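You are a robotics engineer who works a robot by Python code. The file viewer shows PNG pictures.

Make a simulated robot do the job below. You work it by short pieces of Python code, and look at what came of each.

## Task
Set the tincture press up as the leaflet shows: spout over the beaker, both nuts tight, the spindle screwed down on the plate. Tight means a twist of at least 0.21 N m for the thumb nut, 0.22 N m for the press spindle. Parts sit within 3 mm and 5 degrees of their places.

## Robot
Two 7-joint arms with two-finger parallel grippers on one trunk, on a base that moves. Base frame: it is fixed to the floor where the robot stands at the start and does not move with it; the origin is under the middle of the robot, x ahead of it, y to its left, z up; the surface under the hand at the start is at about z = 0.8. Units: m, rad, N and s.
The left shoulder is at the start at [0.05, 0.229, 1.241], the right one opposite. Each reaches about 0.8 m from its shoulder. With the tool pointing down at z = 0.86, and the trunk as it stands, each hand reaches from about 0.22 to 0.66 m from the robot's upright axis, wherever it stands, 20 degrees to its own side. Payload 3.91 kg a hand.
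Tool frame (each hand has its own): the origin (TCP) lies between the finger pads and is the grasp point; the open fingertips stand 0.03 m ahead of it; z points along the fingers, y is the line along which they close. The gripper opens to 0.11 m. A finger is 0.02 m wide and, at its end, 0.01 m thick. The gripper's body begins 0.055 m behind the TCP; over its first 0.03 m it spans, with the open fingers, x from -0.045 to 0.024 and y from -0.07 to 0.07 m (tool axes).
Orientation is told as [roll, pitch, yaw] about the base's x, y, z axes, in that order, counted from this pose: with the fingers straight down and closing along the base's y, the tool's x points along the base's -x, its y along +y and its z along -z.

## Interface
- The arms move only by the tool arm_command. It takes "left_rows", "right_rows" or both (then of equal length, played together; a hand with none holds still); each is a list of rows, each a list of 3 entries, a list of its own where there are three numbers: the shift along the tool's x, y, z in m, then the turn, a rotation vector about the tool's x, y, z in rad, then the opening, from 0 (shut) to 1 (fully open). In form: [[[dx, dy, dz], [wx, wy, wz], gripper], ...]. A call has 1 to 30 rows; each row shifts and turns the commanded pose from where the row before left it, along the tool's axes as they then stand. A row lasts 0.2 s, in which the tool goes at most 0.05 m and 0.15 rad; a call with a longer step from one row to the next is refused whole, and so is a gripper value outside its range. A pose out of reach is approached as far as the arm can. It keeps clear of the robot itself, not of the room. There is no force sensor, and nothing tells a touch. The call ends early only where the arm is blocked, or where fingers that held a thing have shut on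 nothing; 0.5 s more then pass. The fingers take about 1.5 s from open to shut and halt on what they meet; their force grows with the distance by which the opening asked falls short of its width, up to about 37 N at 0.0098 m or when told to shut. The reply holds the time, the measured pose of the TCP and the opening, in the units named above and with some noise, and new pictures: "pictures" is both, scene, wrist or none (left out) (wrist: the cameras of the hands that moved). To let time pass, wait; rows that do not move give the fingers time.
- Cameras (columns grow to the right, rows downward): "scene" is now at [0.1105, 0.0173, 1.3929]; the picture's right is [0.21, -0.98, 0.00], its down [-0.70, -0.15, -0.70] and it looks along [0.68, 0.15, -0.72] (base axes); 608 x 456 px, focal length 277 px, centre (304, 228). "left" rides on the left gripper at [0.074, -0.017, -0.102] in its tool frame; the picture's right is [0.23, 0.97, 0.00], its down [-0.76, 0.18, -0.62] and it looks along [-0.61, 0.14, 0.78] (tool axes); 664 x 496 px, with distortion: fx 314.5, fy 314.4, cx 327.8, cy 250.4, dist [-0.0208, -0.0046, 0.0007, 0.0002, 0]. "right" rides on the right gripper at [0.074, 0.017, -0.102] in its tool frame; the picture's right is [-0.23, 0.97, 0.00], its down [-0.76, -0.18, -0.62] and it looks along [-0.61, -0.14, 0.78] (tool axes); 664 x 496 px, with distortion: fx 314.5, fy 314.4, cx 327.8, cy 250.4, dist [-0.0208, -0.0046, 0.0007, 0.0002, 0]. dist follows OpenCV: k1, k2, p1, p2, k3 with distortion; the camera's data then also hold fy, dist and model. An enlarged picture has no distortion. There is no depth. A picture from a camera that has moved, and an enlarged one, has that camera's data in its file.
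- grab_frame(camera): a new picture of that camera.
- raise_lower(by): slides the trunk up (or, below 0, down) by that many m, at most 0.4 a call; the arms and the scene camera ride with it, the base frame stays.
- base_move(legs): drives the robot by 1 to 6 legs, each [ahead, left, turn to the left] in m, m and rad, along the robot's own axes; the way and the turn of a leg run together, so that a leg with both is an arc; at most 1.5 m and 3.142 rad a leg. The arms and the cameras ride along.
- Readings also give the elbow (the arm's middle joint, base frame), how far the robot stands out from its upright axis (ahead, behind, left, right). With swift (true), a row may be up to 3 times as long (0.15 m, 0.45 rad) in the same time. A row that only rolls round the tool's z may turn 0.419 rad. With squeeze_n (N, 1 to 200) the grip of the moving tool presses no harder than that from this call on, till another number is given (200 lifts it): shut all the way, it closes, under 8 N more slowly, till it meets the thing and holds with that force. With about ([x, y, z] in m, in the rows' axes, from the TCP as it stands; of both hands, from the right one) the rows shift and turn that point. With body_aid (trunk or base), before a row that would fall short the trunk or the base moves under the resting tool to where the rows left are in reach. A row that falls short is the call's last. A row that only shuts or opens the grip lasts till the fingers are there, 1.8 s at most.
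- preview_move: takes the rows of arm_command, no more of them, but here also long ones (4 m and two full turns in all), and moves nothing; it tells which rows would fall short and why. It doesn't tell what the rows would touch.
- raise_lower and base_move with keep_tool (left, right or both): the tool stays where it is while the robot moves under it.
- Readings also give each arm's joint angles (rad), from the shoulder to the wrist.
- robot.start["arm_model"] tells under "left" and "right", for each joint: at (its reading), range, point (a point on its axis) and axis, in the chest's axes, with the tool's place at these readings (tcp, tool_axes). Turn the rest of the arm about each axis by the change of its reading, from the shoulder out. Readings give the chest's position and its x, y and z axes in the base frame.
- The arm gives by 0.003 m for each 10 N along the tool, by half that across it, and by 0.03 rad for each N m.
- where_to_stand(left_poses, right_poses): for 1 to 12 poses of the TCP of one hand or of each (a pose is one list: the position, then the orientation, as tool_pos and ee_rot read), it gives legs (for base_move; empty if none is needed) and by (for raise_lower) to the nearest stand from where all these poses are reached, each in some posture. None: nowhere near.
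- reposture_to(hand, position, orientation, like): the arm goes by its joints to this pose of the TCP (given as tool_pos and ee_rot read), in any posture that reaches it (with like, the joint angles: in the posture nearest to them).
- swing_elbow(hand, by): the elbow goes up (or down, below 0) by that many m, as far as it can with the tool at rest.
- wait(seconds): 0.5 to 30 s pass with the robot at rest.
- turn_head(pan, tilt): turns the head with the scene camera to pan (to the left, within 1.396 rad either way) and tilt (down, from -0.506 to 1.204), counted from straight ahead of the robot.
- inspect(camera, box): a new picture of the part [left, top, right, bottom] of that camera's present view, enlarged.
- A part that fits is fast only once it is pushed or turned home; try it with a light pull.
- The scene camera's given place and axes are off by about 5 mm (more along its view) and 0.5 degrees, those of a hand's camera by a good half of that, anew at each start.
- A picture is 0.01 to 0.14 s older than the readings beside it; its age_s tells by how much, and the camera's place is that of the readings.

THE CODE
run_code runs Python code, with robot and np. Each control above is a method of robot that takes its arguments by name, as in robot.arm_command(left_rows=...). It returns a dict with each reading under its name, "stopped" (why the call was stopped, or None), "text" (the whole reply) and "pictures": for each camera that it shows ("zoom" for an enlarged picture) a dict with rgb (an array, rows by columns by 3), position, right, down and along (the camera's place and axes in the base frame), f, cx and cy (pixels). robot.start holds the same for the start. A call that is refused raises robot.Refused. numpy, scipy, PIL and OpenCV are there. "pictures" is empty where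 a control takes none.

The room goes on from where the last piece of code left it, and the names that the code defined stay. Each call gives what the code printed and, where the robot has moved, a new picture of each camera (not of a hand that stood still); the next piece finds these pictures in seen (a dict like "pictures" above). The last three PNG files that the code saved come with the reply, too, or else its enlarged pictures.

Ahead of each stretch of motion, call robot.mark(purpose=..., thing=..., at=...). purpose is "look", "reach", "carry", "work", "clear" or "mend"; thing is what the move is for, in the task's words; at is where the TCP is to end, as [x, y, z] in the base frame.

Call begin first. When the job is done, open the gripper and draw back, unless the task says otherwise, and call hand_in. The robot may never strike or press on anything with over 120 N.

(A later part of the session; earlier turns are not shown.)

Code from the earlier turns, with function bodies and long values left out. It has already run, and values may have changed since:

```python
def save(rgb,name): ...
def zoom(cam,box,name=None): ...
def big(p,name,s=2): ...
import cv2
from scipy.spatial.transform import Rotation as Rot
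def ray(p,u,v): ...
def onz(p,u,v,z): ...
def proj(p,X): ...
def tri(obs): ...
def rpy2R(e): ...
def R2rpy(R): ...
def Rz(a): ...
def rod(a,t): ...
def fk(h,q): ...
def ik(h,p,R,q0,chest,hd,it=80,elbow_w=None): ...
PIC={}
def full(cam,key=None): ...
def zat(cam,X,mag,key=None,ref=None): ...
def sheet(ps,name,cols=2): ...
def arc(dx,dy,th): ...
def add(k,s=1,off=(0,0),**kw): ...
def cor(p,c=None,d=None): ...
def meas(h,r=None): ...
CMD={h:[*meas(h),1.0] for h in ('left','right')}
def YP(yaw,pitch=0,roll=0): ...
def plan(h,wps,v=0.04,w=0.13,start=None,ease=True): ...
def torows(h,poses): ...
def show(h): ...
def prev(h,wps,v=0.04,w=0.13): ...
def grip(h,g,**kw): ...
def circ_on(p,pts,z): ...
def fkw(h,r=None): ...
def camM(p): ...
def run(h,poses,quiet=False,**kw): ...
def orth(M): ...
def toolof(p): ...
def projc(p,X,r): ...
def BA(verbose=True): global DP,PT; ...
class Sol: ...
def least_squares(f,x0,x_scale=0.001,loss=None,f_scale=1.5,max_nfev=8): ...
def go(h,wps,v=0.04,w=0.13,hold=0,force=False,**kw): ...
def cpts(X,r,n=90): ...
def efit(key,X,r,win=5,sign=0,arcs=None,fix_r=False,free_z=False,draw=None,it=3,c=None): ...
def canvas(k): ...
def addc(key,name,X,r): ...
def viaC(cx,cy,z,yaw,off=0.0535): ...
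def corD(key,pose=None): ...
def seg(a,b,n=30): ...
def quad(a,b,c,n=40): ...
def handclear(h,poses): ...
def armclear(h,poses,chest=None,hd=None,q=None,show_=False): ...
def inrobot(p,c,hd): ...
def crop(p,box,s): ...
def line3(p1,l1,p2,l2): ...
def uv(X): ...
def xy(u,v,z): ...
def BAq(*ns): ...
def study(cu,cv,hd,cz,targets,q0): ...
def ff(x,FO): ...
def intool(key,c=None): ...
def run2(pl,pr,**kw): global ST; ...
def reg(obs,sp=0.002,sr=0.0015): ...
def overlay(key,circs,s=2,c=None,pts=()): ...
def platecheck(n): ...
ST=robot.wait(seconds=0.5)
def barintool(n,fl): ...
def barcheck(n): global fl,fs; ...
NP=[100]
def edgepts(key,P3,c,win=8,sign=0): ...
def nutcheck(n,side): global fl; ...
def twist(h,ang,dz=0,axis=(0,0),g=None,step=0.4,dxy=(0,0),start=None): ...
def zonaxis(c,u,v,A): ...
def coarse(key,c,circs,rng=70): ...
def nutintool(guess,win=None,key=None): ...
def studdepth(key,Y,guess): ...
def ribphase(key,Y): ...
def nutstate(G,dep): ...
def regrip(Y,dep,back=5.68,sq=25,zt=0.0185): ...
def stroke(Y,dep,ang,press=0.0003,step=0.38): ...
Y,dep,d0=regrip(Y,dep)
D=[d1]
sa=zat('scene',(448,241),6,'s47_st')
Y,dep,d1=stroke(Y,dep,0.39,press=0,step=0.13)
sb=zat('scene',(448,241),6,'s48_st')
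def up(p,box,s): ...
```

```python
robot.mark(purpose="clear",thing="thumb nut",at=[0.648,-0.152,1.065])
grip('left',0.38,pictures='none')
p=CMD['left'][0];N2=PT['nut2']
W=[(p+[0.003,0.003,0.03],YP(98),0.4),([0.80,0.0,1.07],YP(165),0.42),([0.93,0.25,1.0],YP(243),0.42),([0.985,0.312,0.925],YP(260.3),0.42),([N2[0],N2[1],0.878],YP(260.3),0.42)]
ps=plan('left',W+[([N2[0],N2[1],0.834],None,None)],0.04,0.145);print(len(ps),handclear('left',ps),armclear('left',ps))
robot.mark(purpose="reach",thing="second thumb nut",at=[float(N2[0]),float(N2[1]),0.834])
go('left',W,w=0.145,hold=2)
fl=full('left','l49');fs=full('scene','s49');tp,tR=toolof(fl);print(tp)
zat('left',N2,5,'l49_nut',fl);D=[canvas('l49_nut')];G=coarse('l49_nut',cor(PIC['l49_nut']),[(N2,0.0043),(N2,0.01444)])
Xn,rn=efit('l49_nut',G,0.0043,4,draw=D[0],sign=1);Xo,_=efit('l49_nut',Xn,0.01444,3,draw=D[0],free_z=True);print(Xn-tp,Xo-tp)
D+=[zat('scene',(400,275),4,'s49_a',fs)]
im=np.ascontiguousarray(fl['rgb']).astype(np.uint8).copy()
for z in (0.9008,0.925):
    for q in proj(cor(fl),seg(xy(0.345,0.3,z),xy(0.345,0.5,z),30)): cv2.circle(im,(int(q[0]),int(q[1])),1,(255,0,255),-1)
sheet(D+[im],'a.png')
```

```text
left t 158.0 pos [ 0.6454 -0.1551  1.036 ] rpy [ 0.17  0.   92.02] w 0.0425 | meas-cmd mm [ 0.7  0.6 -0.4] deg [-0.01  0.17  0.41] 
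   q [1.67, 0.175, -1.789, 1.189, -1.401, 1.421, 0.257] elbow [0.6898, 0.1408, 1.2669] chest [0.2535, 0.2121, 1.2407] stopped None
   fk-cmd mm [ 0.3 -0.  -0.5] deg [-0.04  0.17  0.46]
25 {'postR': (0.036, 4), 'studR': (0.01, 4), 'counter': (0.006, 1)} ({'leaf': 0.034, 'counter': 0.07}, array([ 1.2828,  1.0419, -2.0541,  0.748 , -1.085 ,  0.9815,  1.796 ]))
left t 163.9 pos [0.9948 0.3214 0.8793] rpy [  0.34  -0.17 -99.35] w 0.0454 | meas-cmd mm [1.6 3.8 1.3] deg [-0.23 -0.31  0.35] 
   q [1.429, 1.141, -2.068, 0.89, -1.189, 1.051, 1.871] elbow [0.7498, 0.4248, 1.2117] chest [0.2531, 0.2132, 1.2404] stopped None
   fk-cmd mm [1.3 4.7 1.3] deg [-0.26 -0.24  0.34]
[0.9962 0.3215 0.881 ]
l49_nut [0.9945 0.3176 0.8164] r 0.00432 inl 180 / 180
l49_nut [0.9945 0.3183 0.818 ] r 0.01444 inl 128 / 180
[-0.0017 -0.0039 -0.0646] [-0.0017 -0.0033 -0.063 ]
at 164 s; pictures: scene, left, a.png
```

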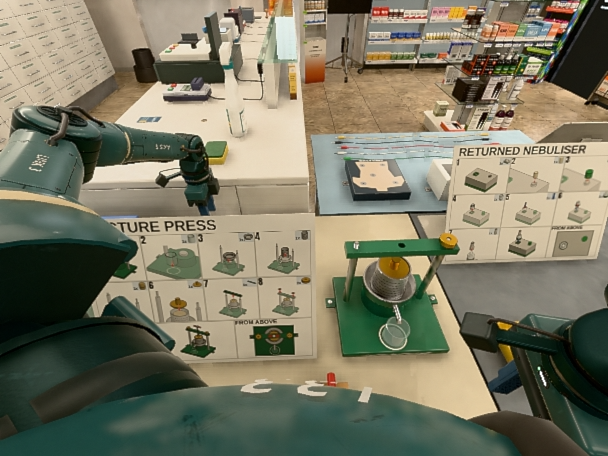

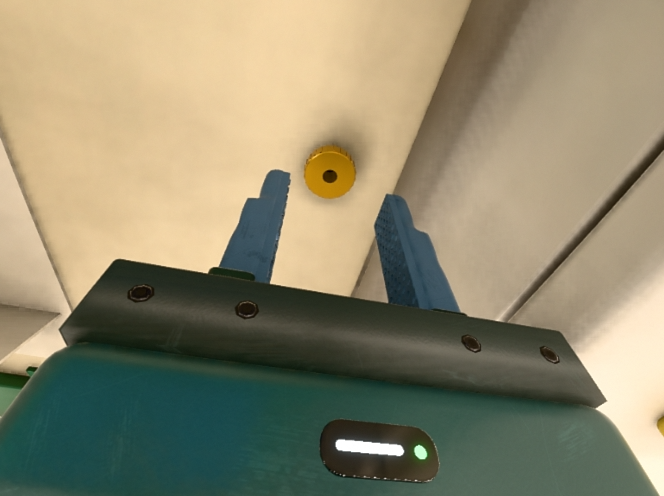

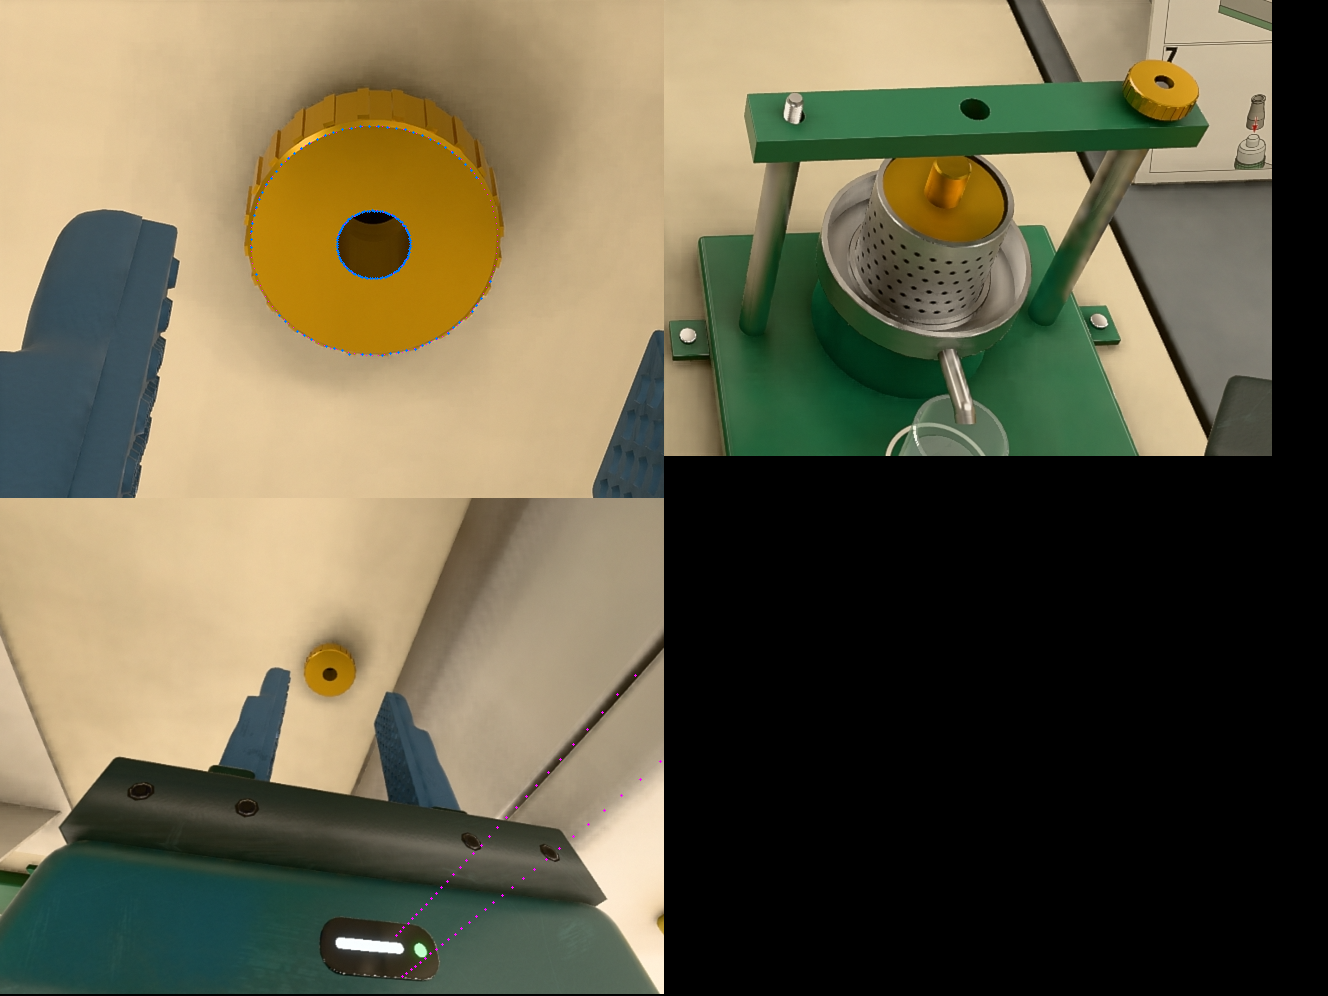

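```python
p=CMD['left'][0]
go('left',[(p+[-0.0017,-0.0033,-0.0452],None,0.39)],v=0.022,hold=1,pictures='none')
X,Y,d0=nutintool([0,0,0.018])
p,R,g_=CMD['left'];e=np.array([Y[0],Y[1],Y[2]-0.018]);assert np.abs(e).max()<0.004
q=p+R@(e*0.85)
run('left',[(q,R,0.35),(q,R,0)],pictures='none')
X,Y,d1=nutintool([0,0,0.018]);sheet([d0,d1],'a.png')
```

```text
left t 165.0 pos [0.9912 0.3182 0.8315] rpy [  0.34  -0.23 -99.35] w 0.0426 | meas-cmd mm [-0.3  3.9 -1.3] deg [-0.28 -0.3   0.35] 
   q [1.271, 1.051, -2.035, 0.764, -1.1, 0.97, 1.81] elbow [0.7514, 0.4029, 1.1837] chest [0.2532, 0.2131, 1.2404] stopped None
   fk-cmd mm [-0.5  4.2 -1.8] deg [-0.3  -0.24  0.3 ]
nut hole [-0.001   0.0022  0.018 ] r 0.00439 | rim [0.0002 0.0019 0.0161] ['180', '138']
left t 165.8 pos [0.9928 0.3181 0.8337] rpy [  0.34  -0.23 -99.35] w 0.0285 | meas-cmd mm [-0.3  4.  -0.8] deg [-0.28 -0.3   0.35] 
   q [1.274, 1.047, -2.033, 0.756, -1.1, 0.976, 1.808] elbow [0.7528, 0.4047, 1.181] chest [0.2531, 0.2132, 1.2404] stopped None
   fk-cmd mm [-0.4  3.2 -1.4] deg [-0.33 -0.3   0.32]
nut hole [-0.0001  0.      0.018 ] r 0.00433 | rim [-0.     -0.      0.0178] ['180', '128']
at 166 s; pictures: scene, left, a.png
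```

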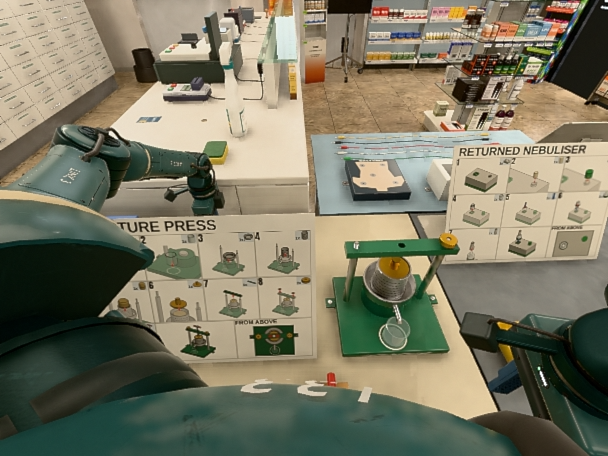

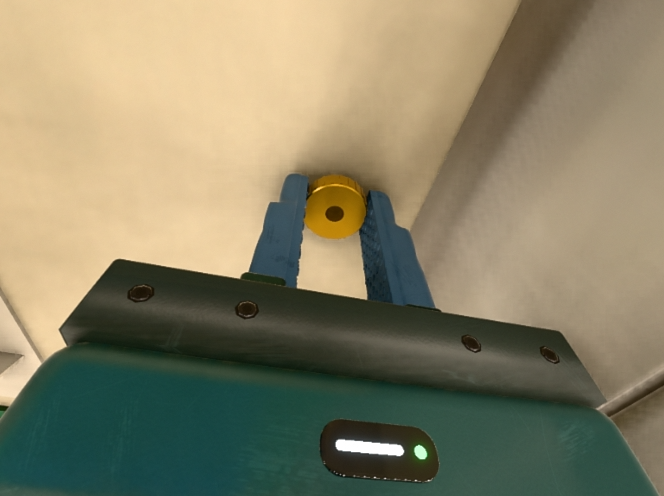

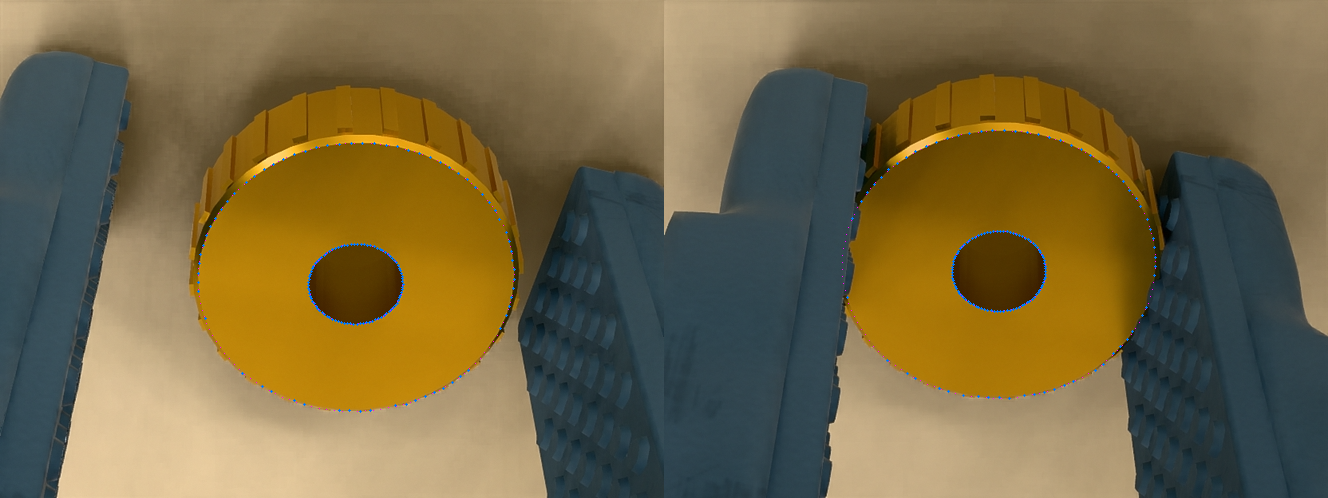

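```python
def resync(h):
    p,R=meas(h);f,Rf=fkw(h);CMD[h]=[(p+f)/2,orth(R+Rf),CMD[h][2]]
resync('left')
NT=np.array([0,0,0.0178]);Rn=YP(230);S=PT['studL'];T_=np.array([S[0],S[1],1.08]);p=CMD['left'][0]
W=[(p+[-0.012,-0.008,0.06],None,None),([0.87,0.12,1.06],YP(245),None),(T_+[0.035,0.0,0.02],Rn,None),(T_,Rn,None)]
ps=[(a,b,0.28) for a,b,g in plan('left',W,0.005)];print(handclear('left',ps),armclear('left',plan('left',W)))
print(handclear('left',twist('left',-5.7,0,step=0.1,g=0.37,start=(np.array([S[0],S[1],1.034]),Rn,0.37))))
robot.mark(purpose="carry",thing="second thumb nut",at=[float(S[0]),float(S[1]),1.038])
go('left',W,hold=2)
fl=full('left','l50');fs=full('scene','s50');tp,tR=toolof(fl);print(tp)
zat('left',(335,165),3.5,'l50_st',fl);D=[canvas('l50_st')];c=cor(PIC['l50_st'])
G=coarse('l50_st',c,[(S,0.003)],25);s_,_=efit('l50_st',G,0.003,3,arcs=[(130,50)],draw=D[0]);print('stud',uv(s_),'nut',uv(tp+tR@[0,0,0.033]))
sheet(D+[zat('scene',S,6,'s50_st',fs)],'a.png')
```

```text
{'leaf': (0.035, 4), 'studL': (0.034, 4), 'counter': (0.007, 1)} ({'leaf': 0.045, 'counter': 0.087}, array([ 1.9274,  0.712 , -1.9213,  1.8757, -1.3455,  1.3879,  2.7698]))
{'leaf': (0.02, 0), 'postL': (0.014, 4), 'studL': (-0.004, 4)}
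left t 169.5 pos [0.6761 0.0112 1.0806] rpy [  -0.29    0.23 -129.77] w 0.0285 | meas-cmd mm [ 2.1 -2.   0.6] deg [0.36 0.07 0.23] 
   q [1.93, 0.703, -1.927, 1.862, -1.335, 1.391, 2.765] elbow [0.7514, 0.2976, 1.322] chest [0.2531, 0.2132, 1.2408] stopped None
   fk-cmd mm [ 0.9 -1.3  0.5] deg [0.47 0.18 0.2 ]
[0.6772 0.0098 1.0819]
l50_st [0.6751 0.0112 1.0132] r 0.00303 inl 141 / 141
stud [0.0015 0.0832 1.0132] nut [0.0036 0.0824 1.0489]
at 170 s; pictures: scene, left, a.png
```

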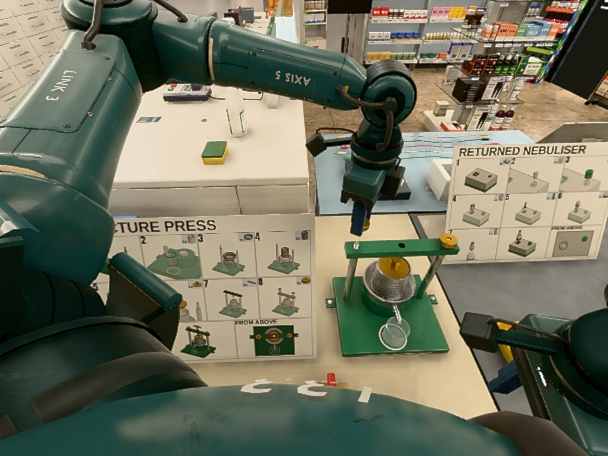

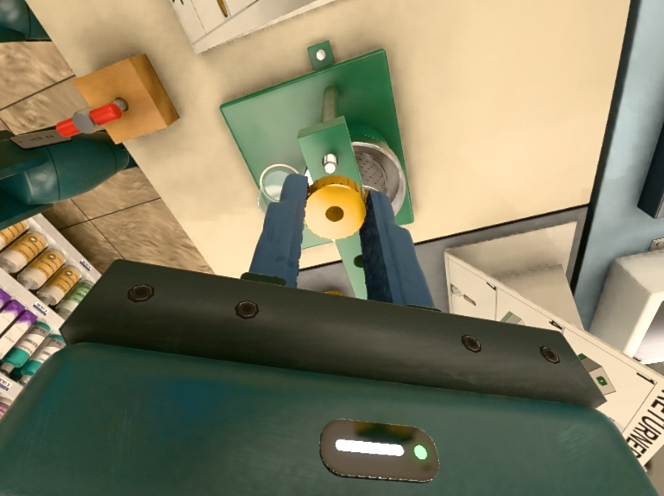

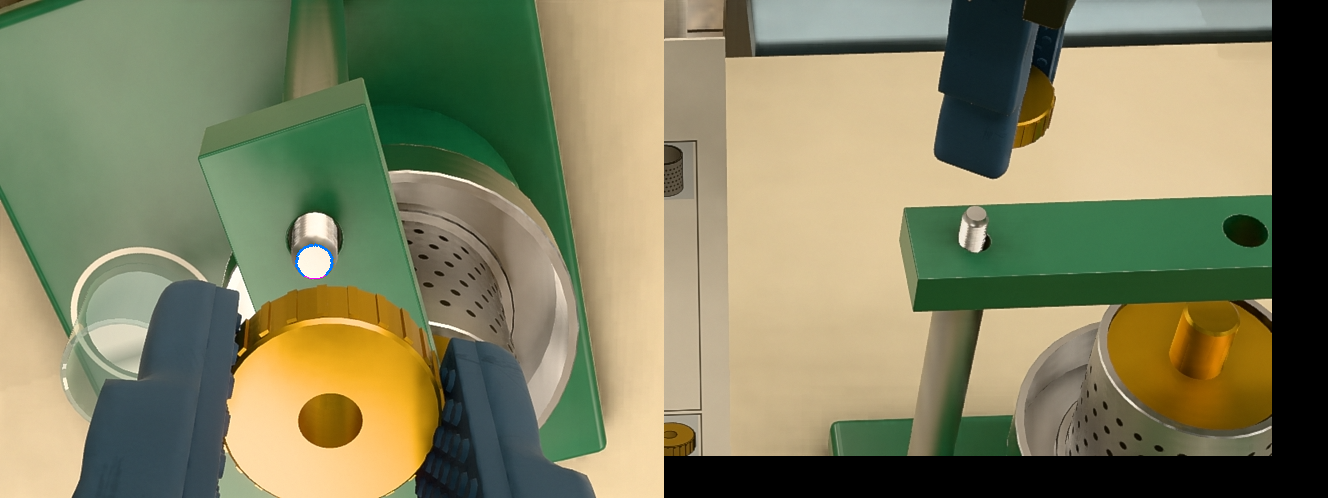

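```python
for dz in (0,0.001,0.002):
    k1,k2=onz(c,199,158,1.0013+dz),onz(c,369,104,1.0013+dz);sd=onz(c,*proj(c,s_)[0],1.0132+dz);print(dz,np.linalg.norm(k1-k2),uv(k1)-uv(sd),uv(k2)-uv(sd),sd-(tp+tR@[0,0,0.033]))
dz=0.001;k1,k2=onz(c,199,158,1.0013+dz),onz(c,369,104,1.0013+dz);sd=onz(c,*proj(c,s_)[0],1.0132+dz);KR=(k1-sd,k2-sd)
p,R,_=CMD['left'];R2=Rot.from_rotvec(np.radians([-0.38,-0.1,0])).as_matrix()@R;d=sd-tp
go('left',[(p+[d[0],d[1],d[2]+0.033+0.0025],R2,None)],v=0.016,hold=3,pictures='none')
fl=full('left','l51');tp,tR=toolof(fl);print(tp,fkw('left')[0]);zat('left',(335,165),3.5,'l51_st',fl);nb=tp+tR@[0,0,0.033];A=np.array([nb[0],nb[1],1.0132])
save(overlay('l51_st',[],2,pts=[A+KR[0],A+KR[1]]),'a.png')
```

```text
0 0.03014821044799943 [-0.015   0.0188 -0.0119] [ 0.0151  0.0189 -0.0119] [-0.002   0.0011 -0.0357]
0.001 0.02998742725652572 [-0.0149  0.0187 -0.0119] [ 0.0151  0.0188 -0.0119] [-0.0018  0.0015 -0.0347]
0.002 0.029826644065052123 [-0.0149  0.0185 -0.0119] [ 0.015   0.0186 -0.0119] [-0.0016  0.0019 -0.0337]
left t 171.0 pos [0.6731 0.0128 1.0462] rpy [  -0.17   -0.4  -130.29] w 0.0285 | meas-cmd mm [ 1.  -2.1 -1.6] deg [ 0.18  0.49 -0.29] 
   q [1.868, 0.703, -1.957, 1.883, -1.407, 1.321, 2.784] elbow [0.7532, 0.2977, 1.3048] chest [0.2531, 0.2132, 1.2408] stopped None
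   fk-cmd mm [-0.3 -2.4 -1.7] deg [ 0.27  0.29 -0.32]
[0.6734 0.0116 1.0477] [0.6718 0.0125 1.0461]
at 171 s; pictures: scene, left, a.png
```

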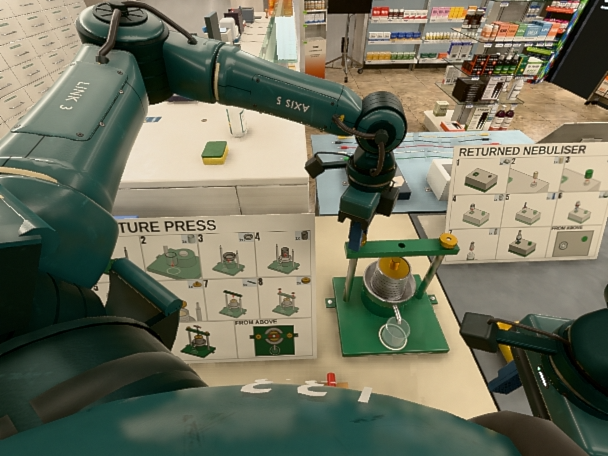

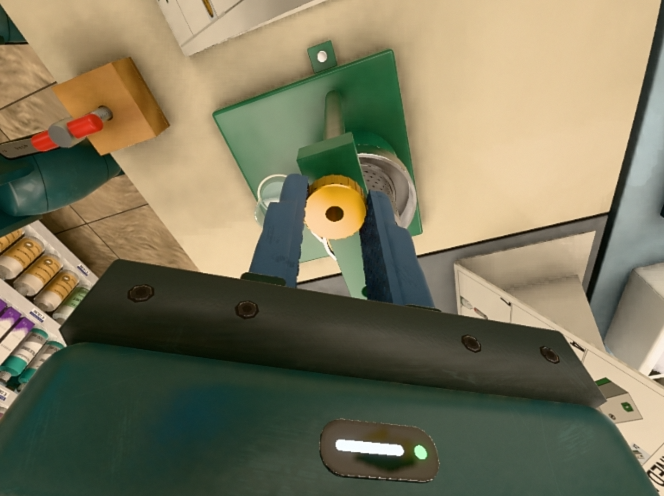

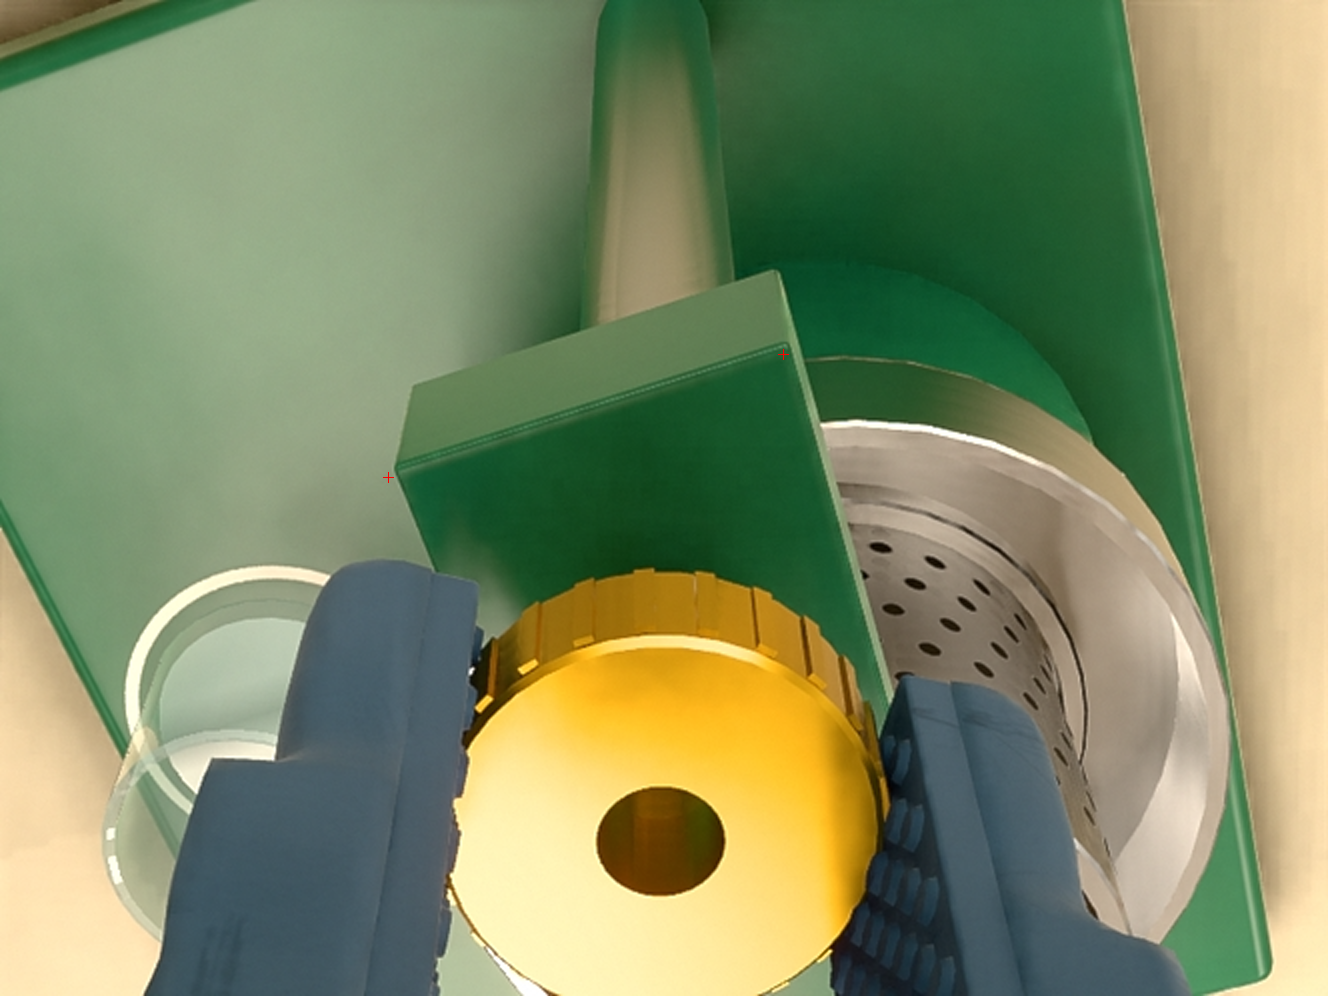

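```python
c=cor(PIC['l51_st']);sd=(onz(c,395/2,468/2,1.0016)-KR[0]+onz(c,788/2,342/2,1.0016)-KR[1])/2;d=sd-nb;print(d)
p,R,_=CMD['left'];q=p+[d[0]*0.9,d[1]*0.9,0]
run('left',[(q-[0,0,dz],R,0) for dz in (0.0002,0.0008,0.002,0.004,0.0055)],pictures='none')
X,Y,d0=nutintool(NT);print(toolof(full('left'))[0])
sheet([d0,zat('scene',(355,245),6,'s52_st')],'a.png')
```

```text
[ 0.0008  0.0007 -0.0012]
left t 172.3 pos [0.6751 0.014  1.0411] rpy [  -0.17   -0.4  -130.29] w 0.0285 | meas-cmd mm [ 2.3 -1.5 -1.2] deg [ 0.18  0.49 -0.29] 
   q [1.859, 0.709, -1.962, 1.883, -1.417, 1.312, 2.78] elbow [0.7541, 0.2942, 1.3016] chest [0.253, 0.2131, 1.2408] stopped None
   fk-cmd mm [ 0.9 -1.8 -1. ] deg [ 0.18  0.34 -0.3 ]
nut hole [ 0.     -0.      0.0178] r 0.00430 | rim [-0.0003  0.0001  0.0182] ['180', '153']
[0.6749 0.0143 1.0414]
at 172 s; pictures: scene, left, a.png
```

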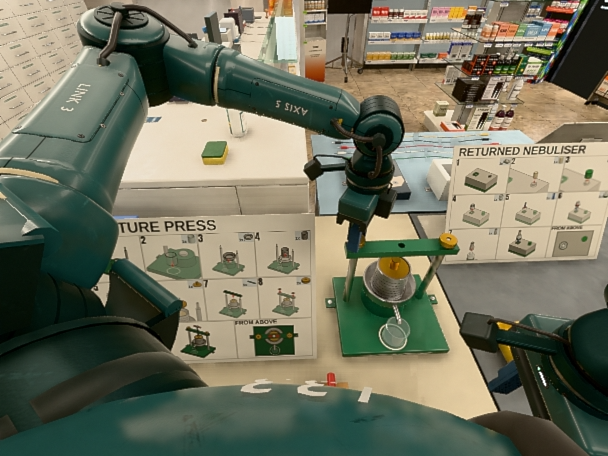

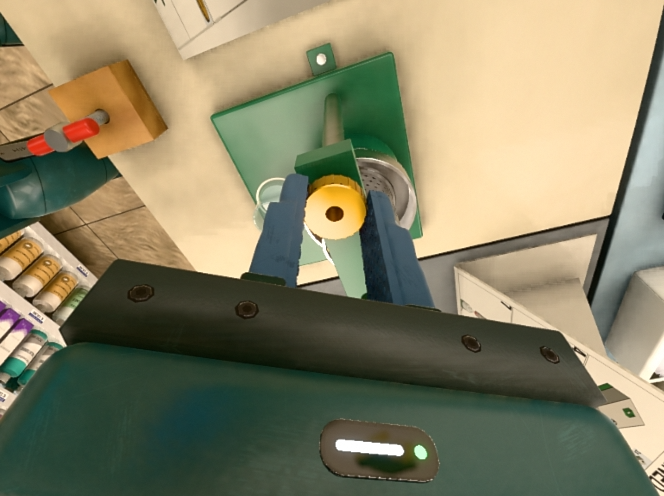

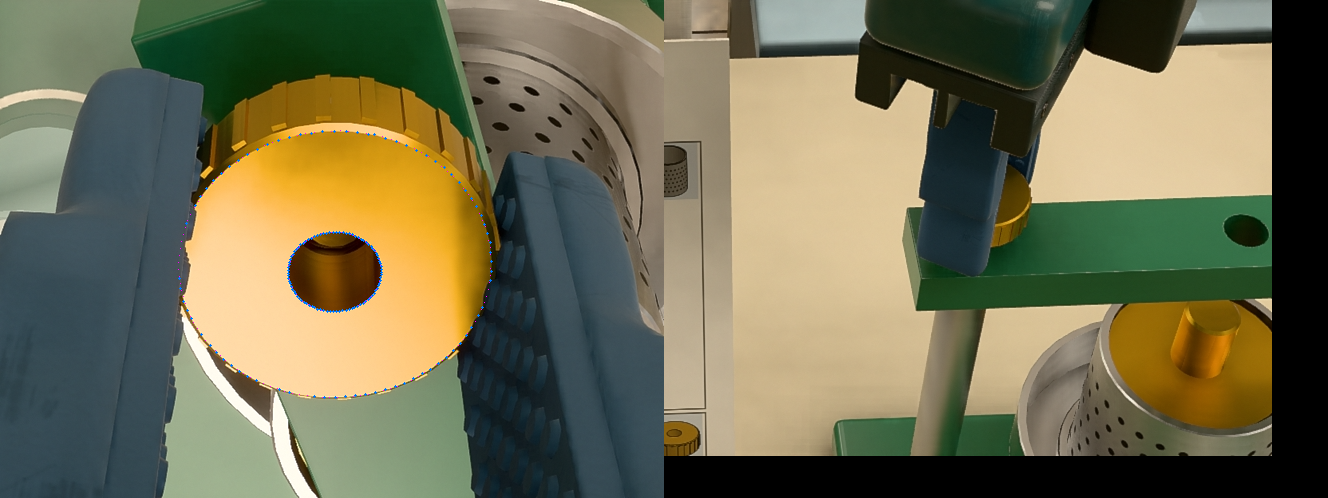

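```python
dep=studdepth('l%d_nut'%NP[0],X,0.0102);print(dep);assert 0.009<dep<0.0115
robot.mark(purpose="work",thing="second thumb nut",at=[float(S[0]),float(S[1]),1.034])
p,R,_=CMD['left'];q=p-[0.0003,0,dep-0.0067+0.001]
ps=[((p+q)/2,R,0),(q,R,0)]+twist('left',-5.62,-0.00112,step=0.38,start=(q,R,0))
print(robot.preview_move(left_rows=torows('left',ps))['text'])
run('left',ps,pictures='none')
Y,dep,d1=nutstate(NT,0.0058);sheet([d1,zat('scene',(355,245),6,'s53_st')],'a.png')
```

```text
0.009524004315383264
every row is in reach
left t 176.4 pos [0.6742 0.0131 1.037 ] rpy [  0.23   0.06 -92.19] w 0.0285 | meas-cmd mm [ 1.7 -2.4 -0.4] deg [ 0.29  0.08 -0.19] 
   q [1.7, 0.735, -1.782, 1.887, -1.524, 1.426, -2.812] elbow [0.7604, 0.2958, 1.2678] chest [0.2544, 0.2122, 1.2421] stopped None
   fk-cmd mm [ 1.1 -2.9 -1.3] deg [ 0.27 -0.06 -0.28]
nut hole [ 0.0002 -0.      0.0178] r 0.00431 | rim [-0.      0.      0.0181] ['180', '135']
   depth 5.66 mm, rib phase -3.4 deg
at 176 s; pictures: scene, left, a.png
```

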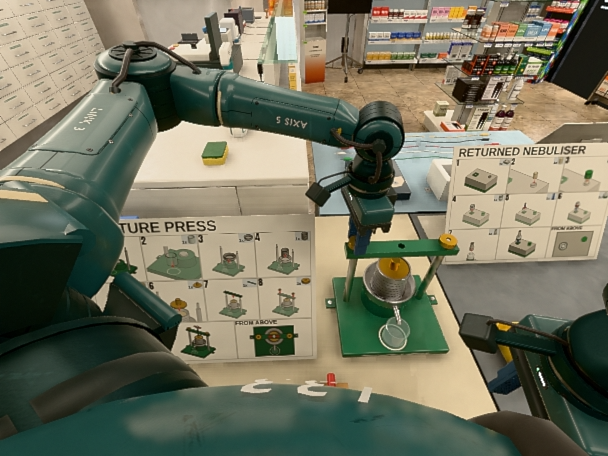

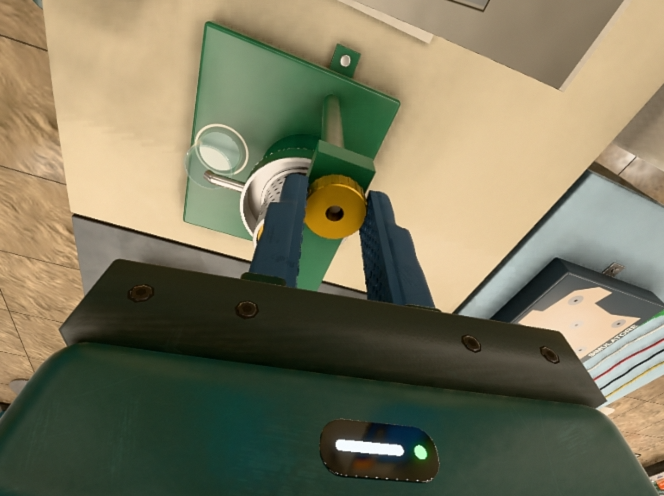

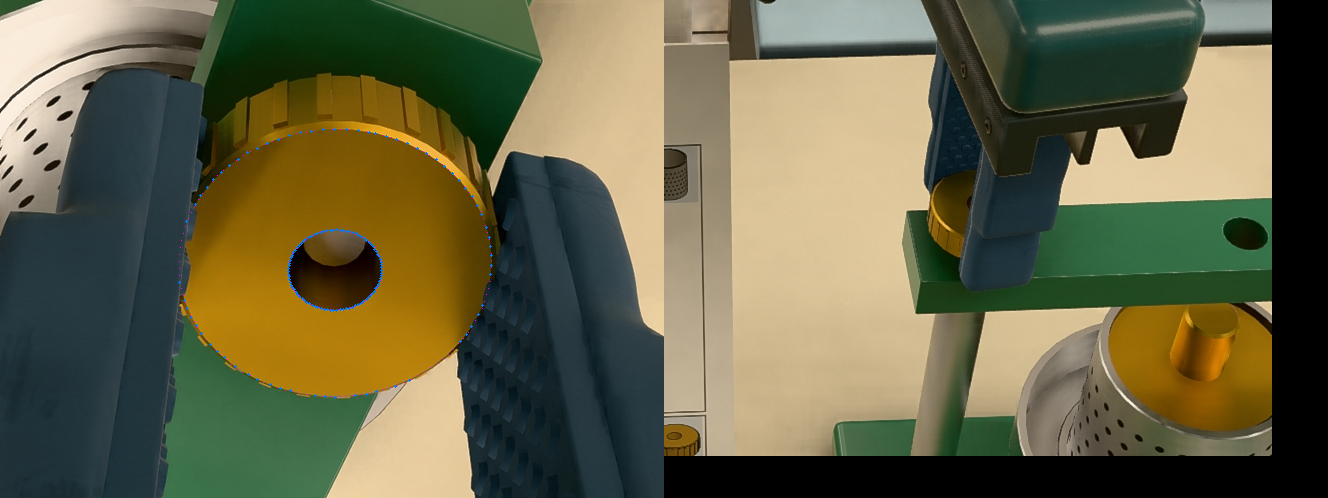

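```python
D=[]
for i in range(2):
    Y,dep,d0=regrip(Y,dep,back=5.66,sq=200);d_=dep
    Y,dep,d1=stroke(Y,dep,5.66);D+=[d0,d1]
    if d_-dep<0.0009 or ST['stopped']: print('check');break
sheet(D,'a.png')
```

```text
nut hole [0.0001 0.0007 0.0181] r 0.00431 | rim [-0.0002  0.0007  0.0185] ['180', '173']
   depth 5.73 mm, rib phase 6.7 deg
left t 181.3 pos [0.6747 0.013  1.037 ] rpy [  -0.29   -0.29 -128.  ] w 0.0283 | meas-cmd mm [ 1.8 -2.  -0.4] deg [ 0.33  0.52 -0.29] 
   q [1.847, 0.705, -1.96, 1.878, -1.424, 1.309, 2.82] elbow [0.7548, 0.2913, 1.3011] chest [0.2551, 0.2135, 1.2408] stopped None
   fk-cmd mm [ 2.6 -2.1  0.1] deg [ 0.23  0.43 -0.37]
nut hole [-0.0002  0.      0.0185] r 0.00433 | rim [-0.0002  0.      0.0185] ['180', '159']
   depth 5.72 mm, rib phase 5.8 deg
left t 184.9 pos [0.6734 0.0122 1.0358] rpy [  0.34  -0.06 -92.3 ] w 0.0282 | meas-cmd mm [ 0.6 -2.8 -0.1] deg [ 0.17 -0.03 -0.3 ] 
   q [1.705, 0.735, -1.785, 1.885, -1.518, 1.422, -2.813] elbow [0.7587, 0.2954, 1.2689] chest [0.2554, 0.2133, 1.2411] stopped None
   fk-cmd mm [ 1.9 -2.   0.2] deg [ 0.12  0.13 -0.16]
nut hole [-0.0001  0.0001  0.0185] r 0.00434 | rim [-0.      0.      0.0182] ['178', '142']
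   depth 4.54 mm, rib phase 7.5 deg
nut hole [0.0002 0.0005 0.0182] r 0.00433 | rim [0.0002 0.0005 0.018 ] ['177', '172']
   depth 4.59 mm, rib phase 1.4 deg
left t 190.2 pos [0.6737 0.0122 1.0357] rpy [   0.17   -0.34 -127.94] w 0.0289 | meas-cmd mm [ 0.5 -2.8 -0.7] deg [-0.    0.19 -0.23] 
   q [1.848, 0.703, -1.969, 1.883, -1.431, 1.299, 2.827] elbow [0.7567, 0.293, 1.2991] chest [0.2538, 0.213, 1.2406] stopped None
   fk-cmd mm [ 0.3 -2.3 -1.7] deg [ 0.12  0.22 -0.35]
nut hole [-0.0002  0.0001  0.0185] r 0.00433 | rim [-0.0002  0.0001  0.0184] ['178', '161']
   depth 4.58 mm, rib phase 1.0 deg
left t 194.0 pos [0.6728 0.0127 1.034 ] rpy [  0.23  -0.11 -91.96] w 0.0289 | meas-cmd mm [-0.3 -2.3 -1. ] deg [0.12 0.09 0.04] 
   q [1.703, 0.735, -1.794, 1.885, -1.524, 1.414, -2.81] elbow [0.7597, 0.2957, 1.2725] chest [0.2545, 0.2129, 1.2429] stopped None
   fk-cmd mm [ 1.4 -1.8 -0.5] deg [0.17 0.01 0.01]
nut hole [-0.0001  0.0001  0.0184] r 0.00433 | rim [0.     0.     0.0181] ['176', '146']
   depth 3.42 mm, rib phase 1.2 deg
at 194 s; pictures: scene, a.png
```

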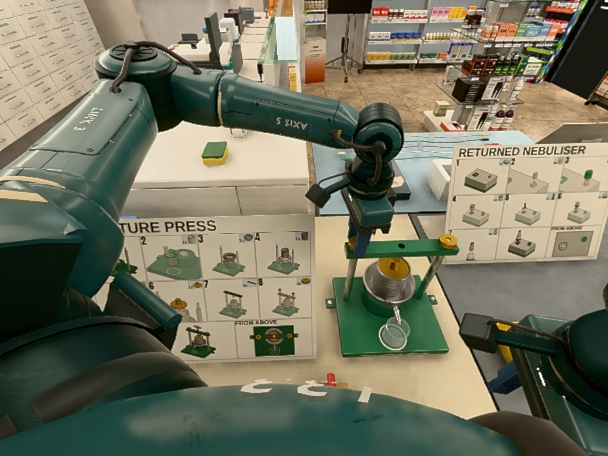

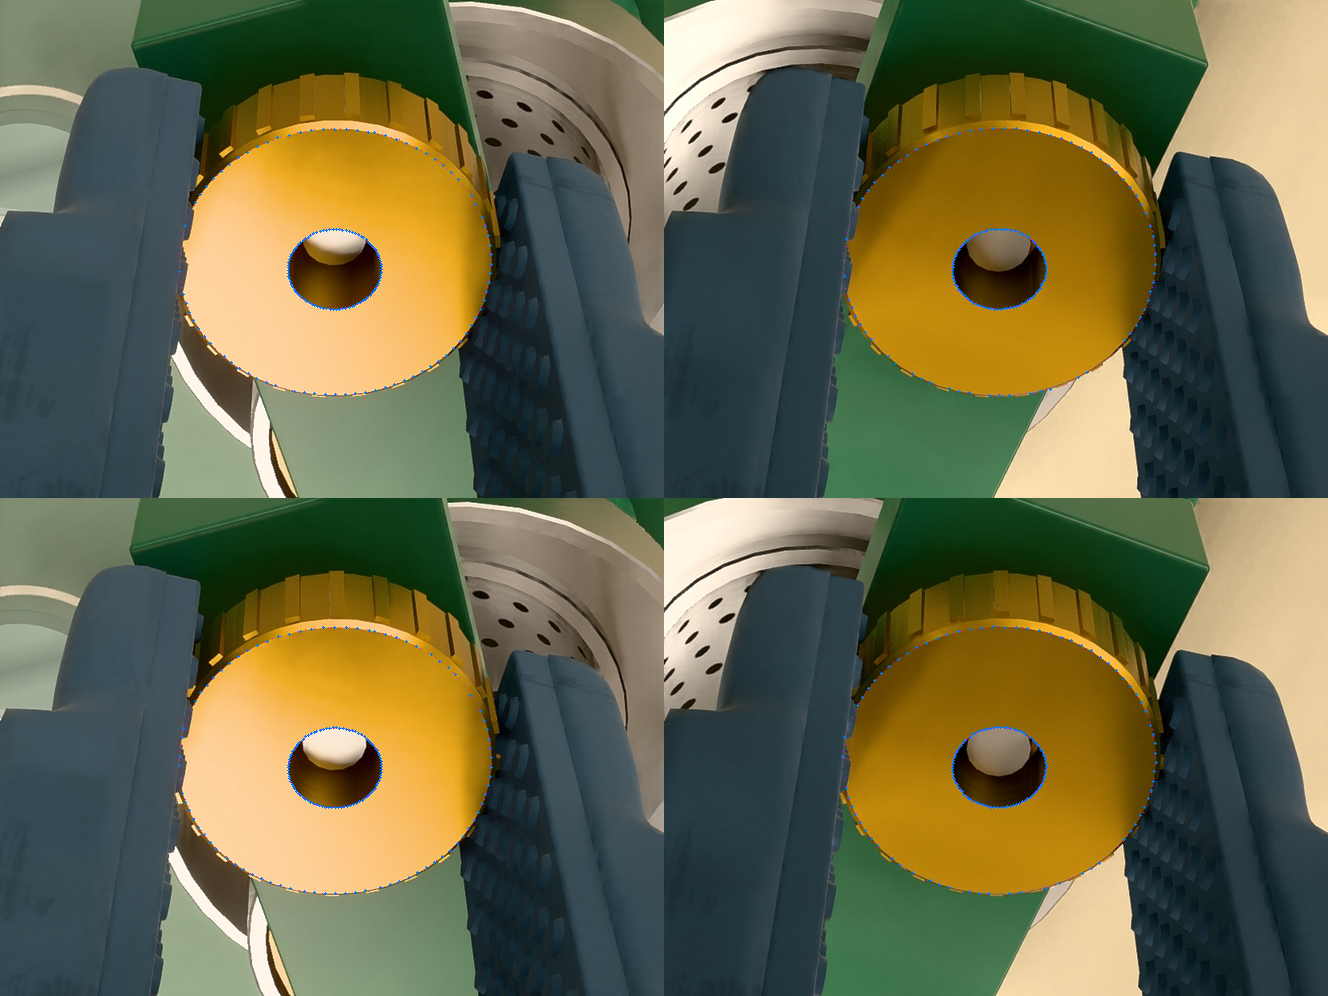

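```python
Y,dep,d0=regrip(Y,dep,back=3.6,sq=200)
p,R,_=CMD['left'];a=twist('left',-2.1,-0.0005,Y[:2],step=0.38,start=(p-[0,0,0.0003],R,0));b=twist('left',-0.78,-0.0001,Y[:2],step=0.15,start=a[-1])
run('left',a+b,pictures='none')
Y,dep,d1=nutstate(Y,0.003);sheet([d0,d1],'a.png')
```

```text
nut hole [0.0002 0.0003 0.0181] r 0.00433 | rim [0.0003 0.0003 0.0177] ['167', '134']
   depth 3.51 mm, rib phase -0.2 deg
left t 197.8 pos [0.6741 0.012  1.0362] rpy [  0.52  -0.46 114.19] w 0.029 | meas-cmd mm [ 1.1 -2.6  0.4] deg [ 0.13  0.27 -0.07] 
   q [1.778, 0.717, -1.876, 1.869, -1.456, 1.367, 0.768] elbow [0.7595, 0.293, 1.286] chest [0.2544, 0.2135, 1.2385] stopped None
   fk-cmd mm [ 1.2 -2.3 -1.5] deg [ 0.21  0.29 -0.07]
nut hole [-0.0002  0.      0.0185] r 0.00431 | rim [-0.0005  0.0001  0.0188] ['174', '129']
   depth 3.51 mm, rib phase 0.2 deg
left t 201.0 pos [0.6719 0.0135 1.0341] rpy [  0.23   0.06 -50.53] w 0.0282 | meas-cmd mm [-0.5 -1.8 -0.8] deg [0.16 0.25 0.21] 
   q [1.714, 0.731, -1.806, 1.885, -1.511, 1.41, -2.087] elbow [0.7613, 0.2952, 1.2726] chest [0.2539, 0.2134, 1.2421] stopped None
   fk-cmd mm [-0.1 -1.2 -0.7] deg [0.19 0.35 0.14]
nut hole [-0.0013  0.      0.0188] r 0.00433 | rim [-0.001  -0.0001  0.0181] ['172', '133']
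   depth 2.90 mm, rib phase -0.8 deg
at 201 s; pictures: scene, left, a.png
```

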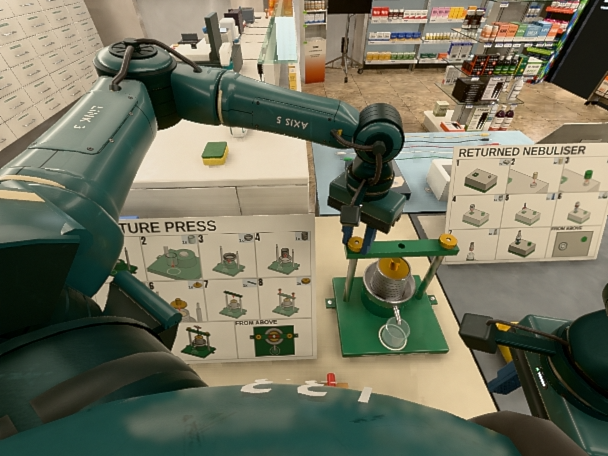

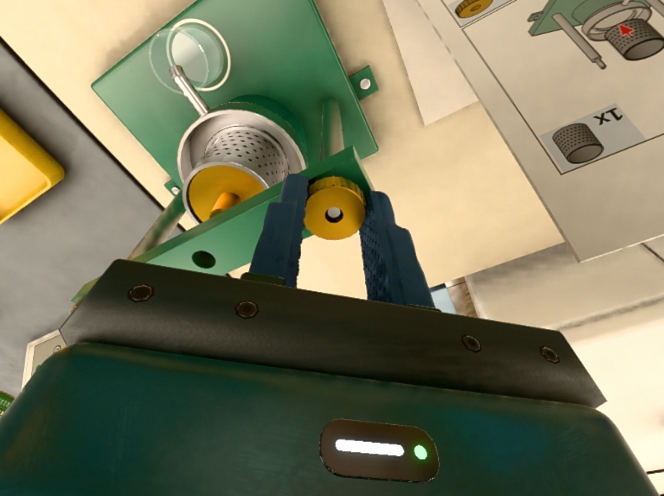

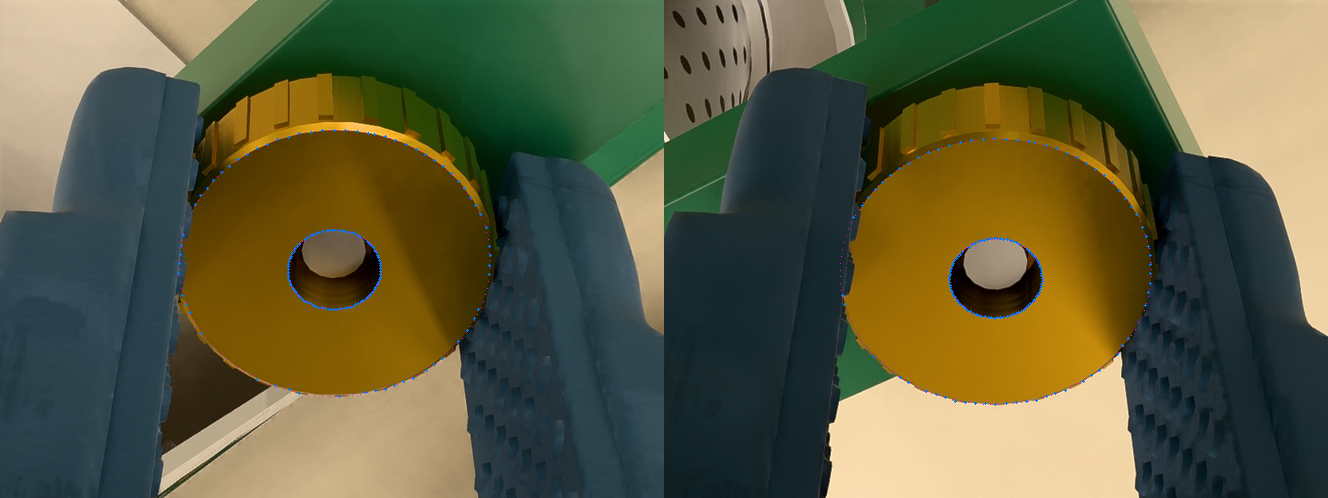

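```python
D=[d1];Y,dep,d1=stroke(Y,dep,0.39,press=0,step=0.13);D.append(d1);sheet(D,'a.png')
for k,(a_,b_) in (('r17_sp',((104,327),(466,327))),('l34_sp',((171,228),(480,280)))):
    c=cor(PIC[k]);A,B=onz(c,*a_,0.893),onz(c,*b_,0.893);print(A,B,np.linalg.norm(A-B),np.degrees(np.arctan2(*(B-A)[1::-1])))
c=cor(PIC['r17_sp']);SP=PT['sp'];print(SP,'hub',circ_on(c,[(220,335),(322,355),(258,297),(285,392)],SP[2]),'handle dia',np.linalg.norm(onz(c,160,288,0.893)-onz(c,160,365,0.893)))
print('block top',zonaxis(c,381,228,SP))
c=cor(PIC['l34_sp']);S2=zonaxis(c,341,286,SP);print(S2,[zonaxis(c,u,v,SP)[2] for u,v in ((236,70),(296,190),(320,228))])
```

```text
left t 202.1 pos [0.6724 0.0137 1.0341] rpy [  0.29   0.06 -72.65] w 0.0288 | meas-cmd mm [-0.3 -1.8 -0.7] deg [0.26 0.12 0.44] 
   q [1.7, 0.733, -1.789, 1.885, -1.522, 1.421, -2.471] elbow [0.7602, 0.2989, 1.2702] chest [0.2541, 0.2135, 1.2421] stopped None
   fk-cmd mm [ 0.1 -1.5 -0.8] deg [0.3  0.17 0.4 ]
nut hole [-0.0008 -0.      0.0181] r 0.00431 | rim [-0.001   0.      0.0184] ['170', '151']
   depth 2.91 mm, rib phase 4.5 deg
[0.4375 0.1157 0.893 ] [0.5045 0.1024 0.893 ] 0.068349749838274 -11.21883249675214
[0.5064 0.1033 0.893 ] [0.4378 0.1145 0.893 ] 0.06952769967630008 170.73890591001086
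[0.4727 0.1088 0.9033] hub (array([0.4725, 0.1093, 0.9033]), np.float64(0.008934014015037938), np.float64(3.67216842724934e-05)) handle dia 0.015631299177139447
block top [0.4723 0.1095 0.8371]
[0.4725 0.1087 0.9019] [np.float64(0.8354540270156514), np.float64(0.874630451140067), np.float64(0.8863433239412413)]
at 202 s; pictures: scene, left, a.png
```

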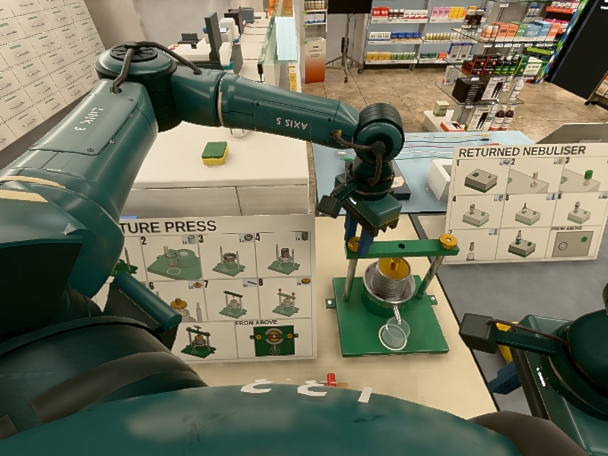

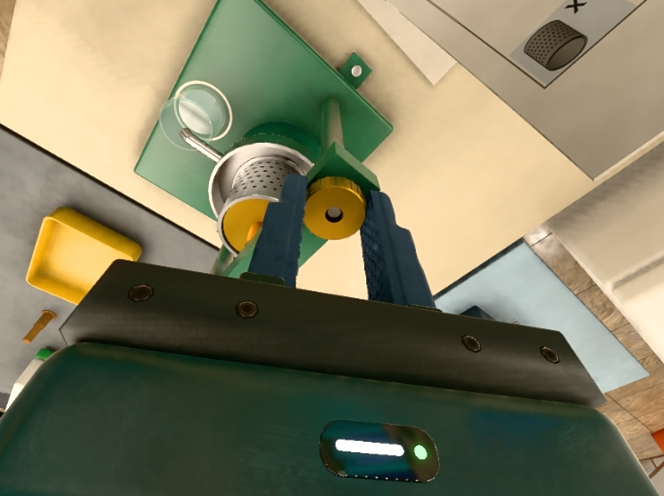

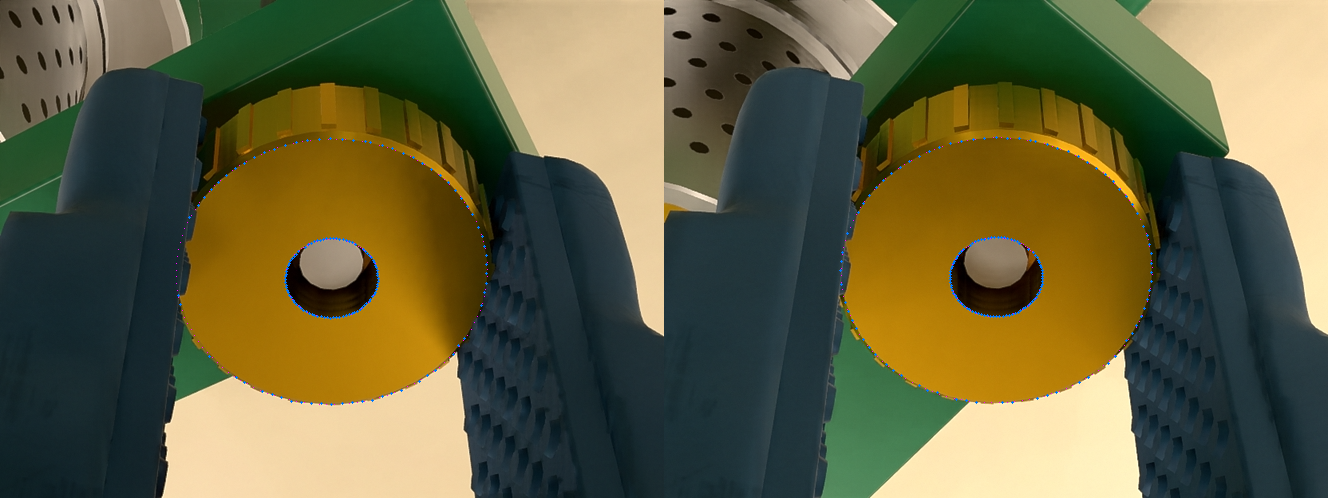

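```python
def rotest(A,B,key='l51_st'):
    """rotation of the hand between two full wrist pictures, from far features"""
    ga,gb=[cv2.cvtColor(np.asarray(x['rgb']).astype(np.uint8),cv2.COLOR_RGB2GRAY) for x in (A,B)]
    pts=cv2.goodFeaturesToTrack(ga,150,0.03,8);q,st_,_=cv2.calcOpticalFlowPyrLK(ga,gb,pts,None,winSize=(25,25));d=(q-pts)[st_[:,0]==1][:,0];return np.median(pts[:,0],0),np.median(d,0)
boxes=[[480,40,640,160],[150,20,310,140]]
A=[zoom('left',b) for b in boxes];j0=ST['left_joint angles'][6]
robot.mark(purpose="clear",thing="second thumb nut",at=[0.72,0.27,1.17])
grip('left',0.38,pictures='none')
B=[zoom('left',b) for b in boxes];print('spring-back',j0-ST['left_joint angles'][6],[rotest(a,b) for a,b in zip(A,B)])
Y,dep,d1=nutstate(Y,dep)
sheet(A+[d1],'a.png')
```

```text
left t 202.6 pos [0.6724 0.0131 1.0341] rpy [  0.4    0.11 -73.34] w 0.0418 | meas-cmd mm [-0.3 -2.4 -0.7] deg [ 0.35  0.02 -0.24] 
   q [1.7, 0.73, -1.789, 1.885, -1.522, 1.421, -2.478] elbow [0.7608, 0.2944, 1.2702] chest [0.2539, 0.2133, 1.2421] stopped None
   fk-cmd mm [-1.  -2.3 -0.7] deg [ 0.33  0.14 -0.18]
spring-back 0.007000000000000117 [(array([263.,  63.], dtype=float32), array([ 17.148 , -14.5738], dtype=float32)), (array([202.5, 355. ], dtype=float32), array([9.4407, 6.8192], dtype=float32))]
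nut hole [-0.0003  0.0018  0.0184] r 0.00431 | rim [-0.0004  0.0018  0.0184] ['170', '150']
   depth 2.91 mm, rib phase 3.2 deg
at 203 s; pictures: scene, left, a.png
```

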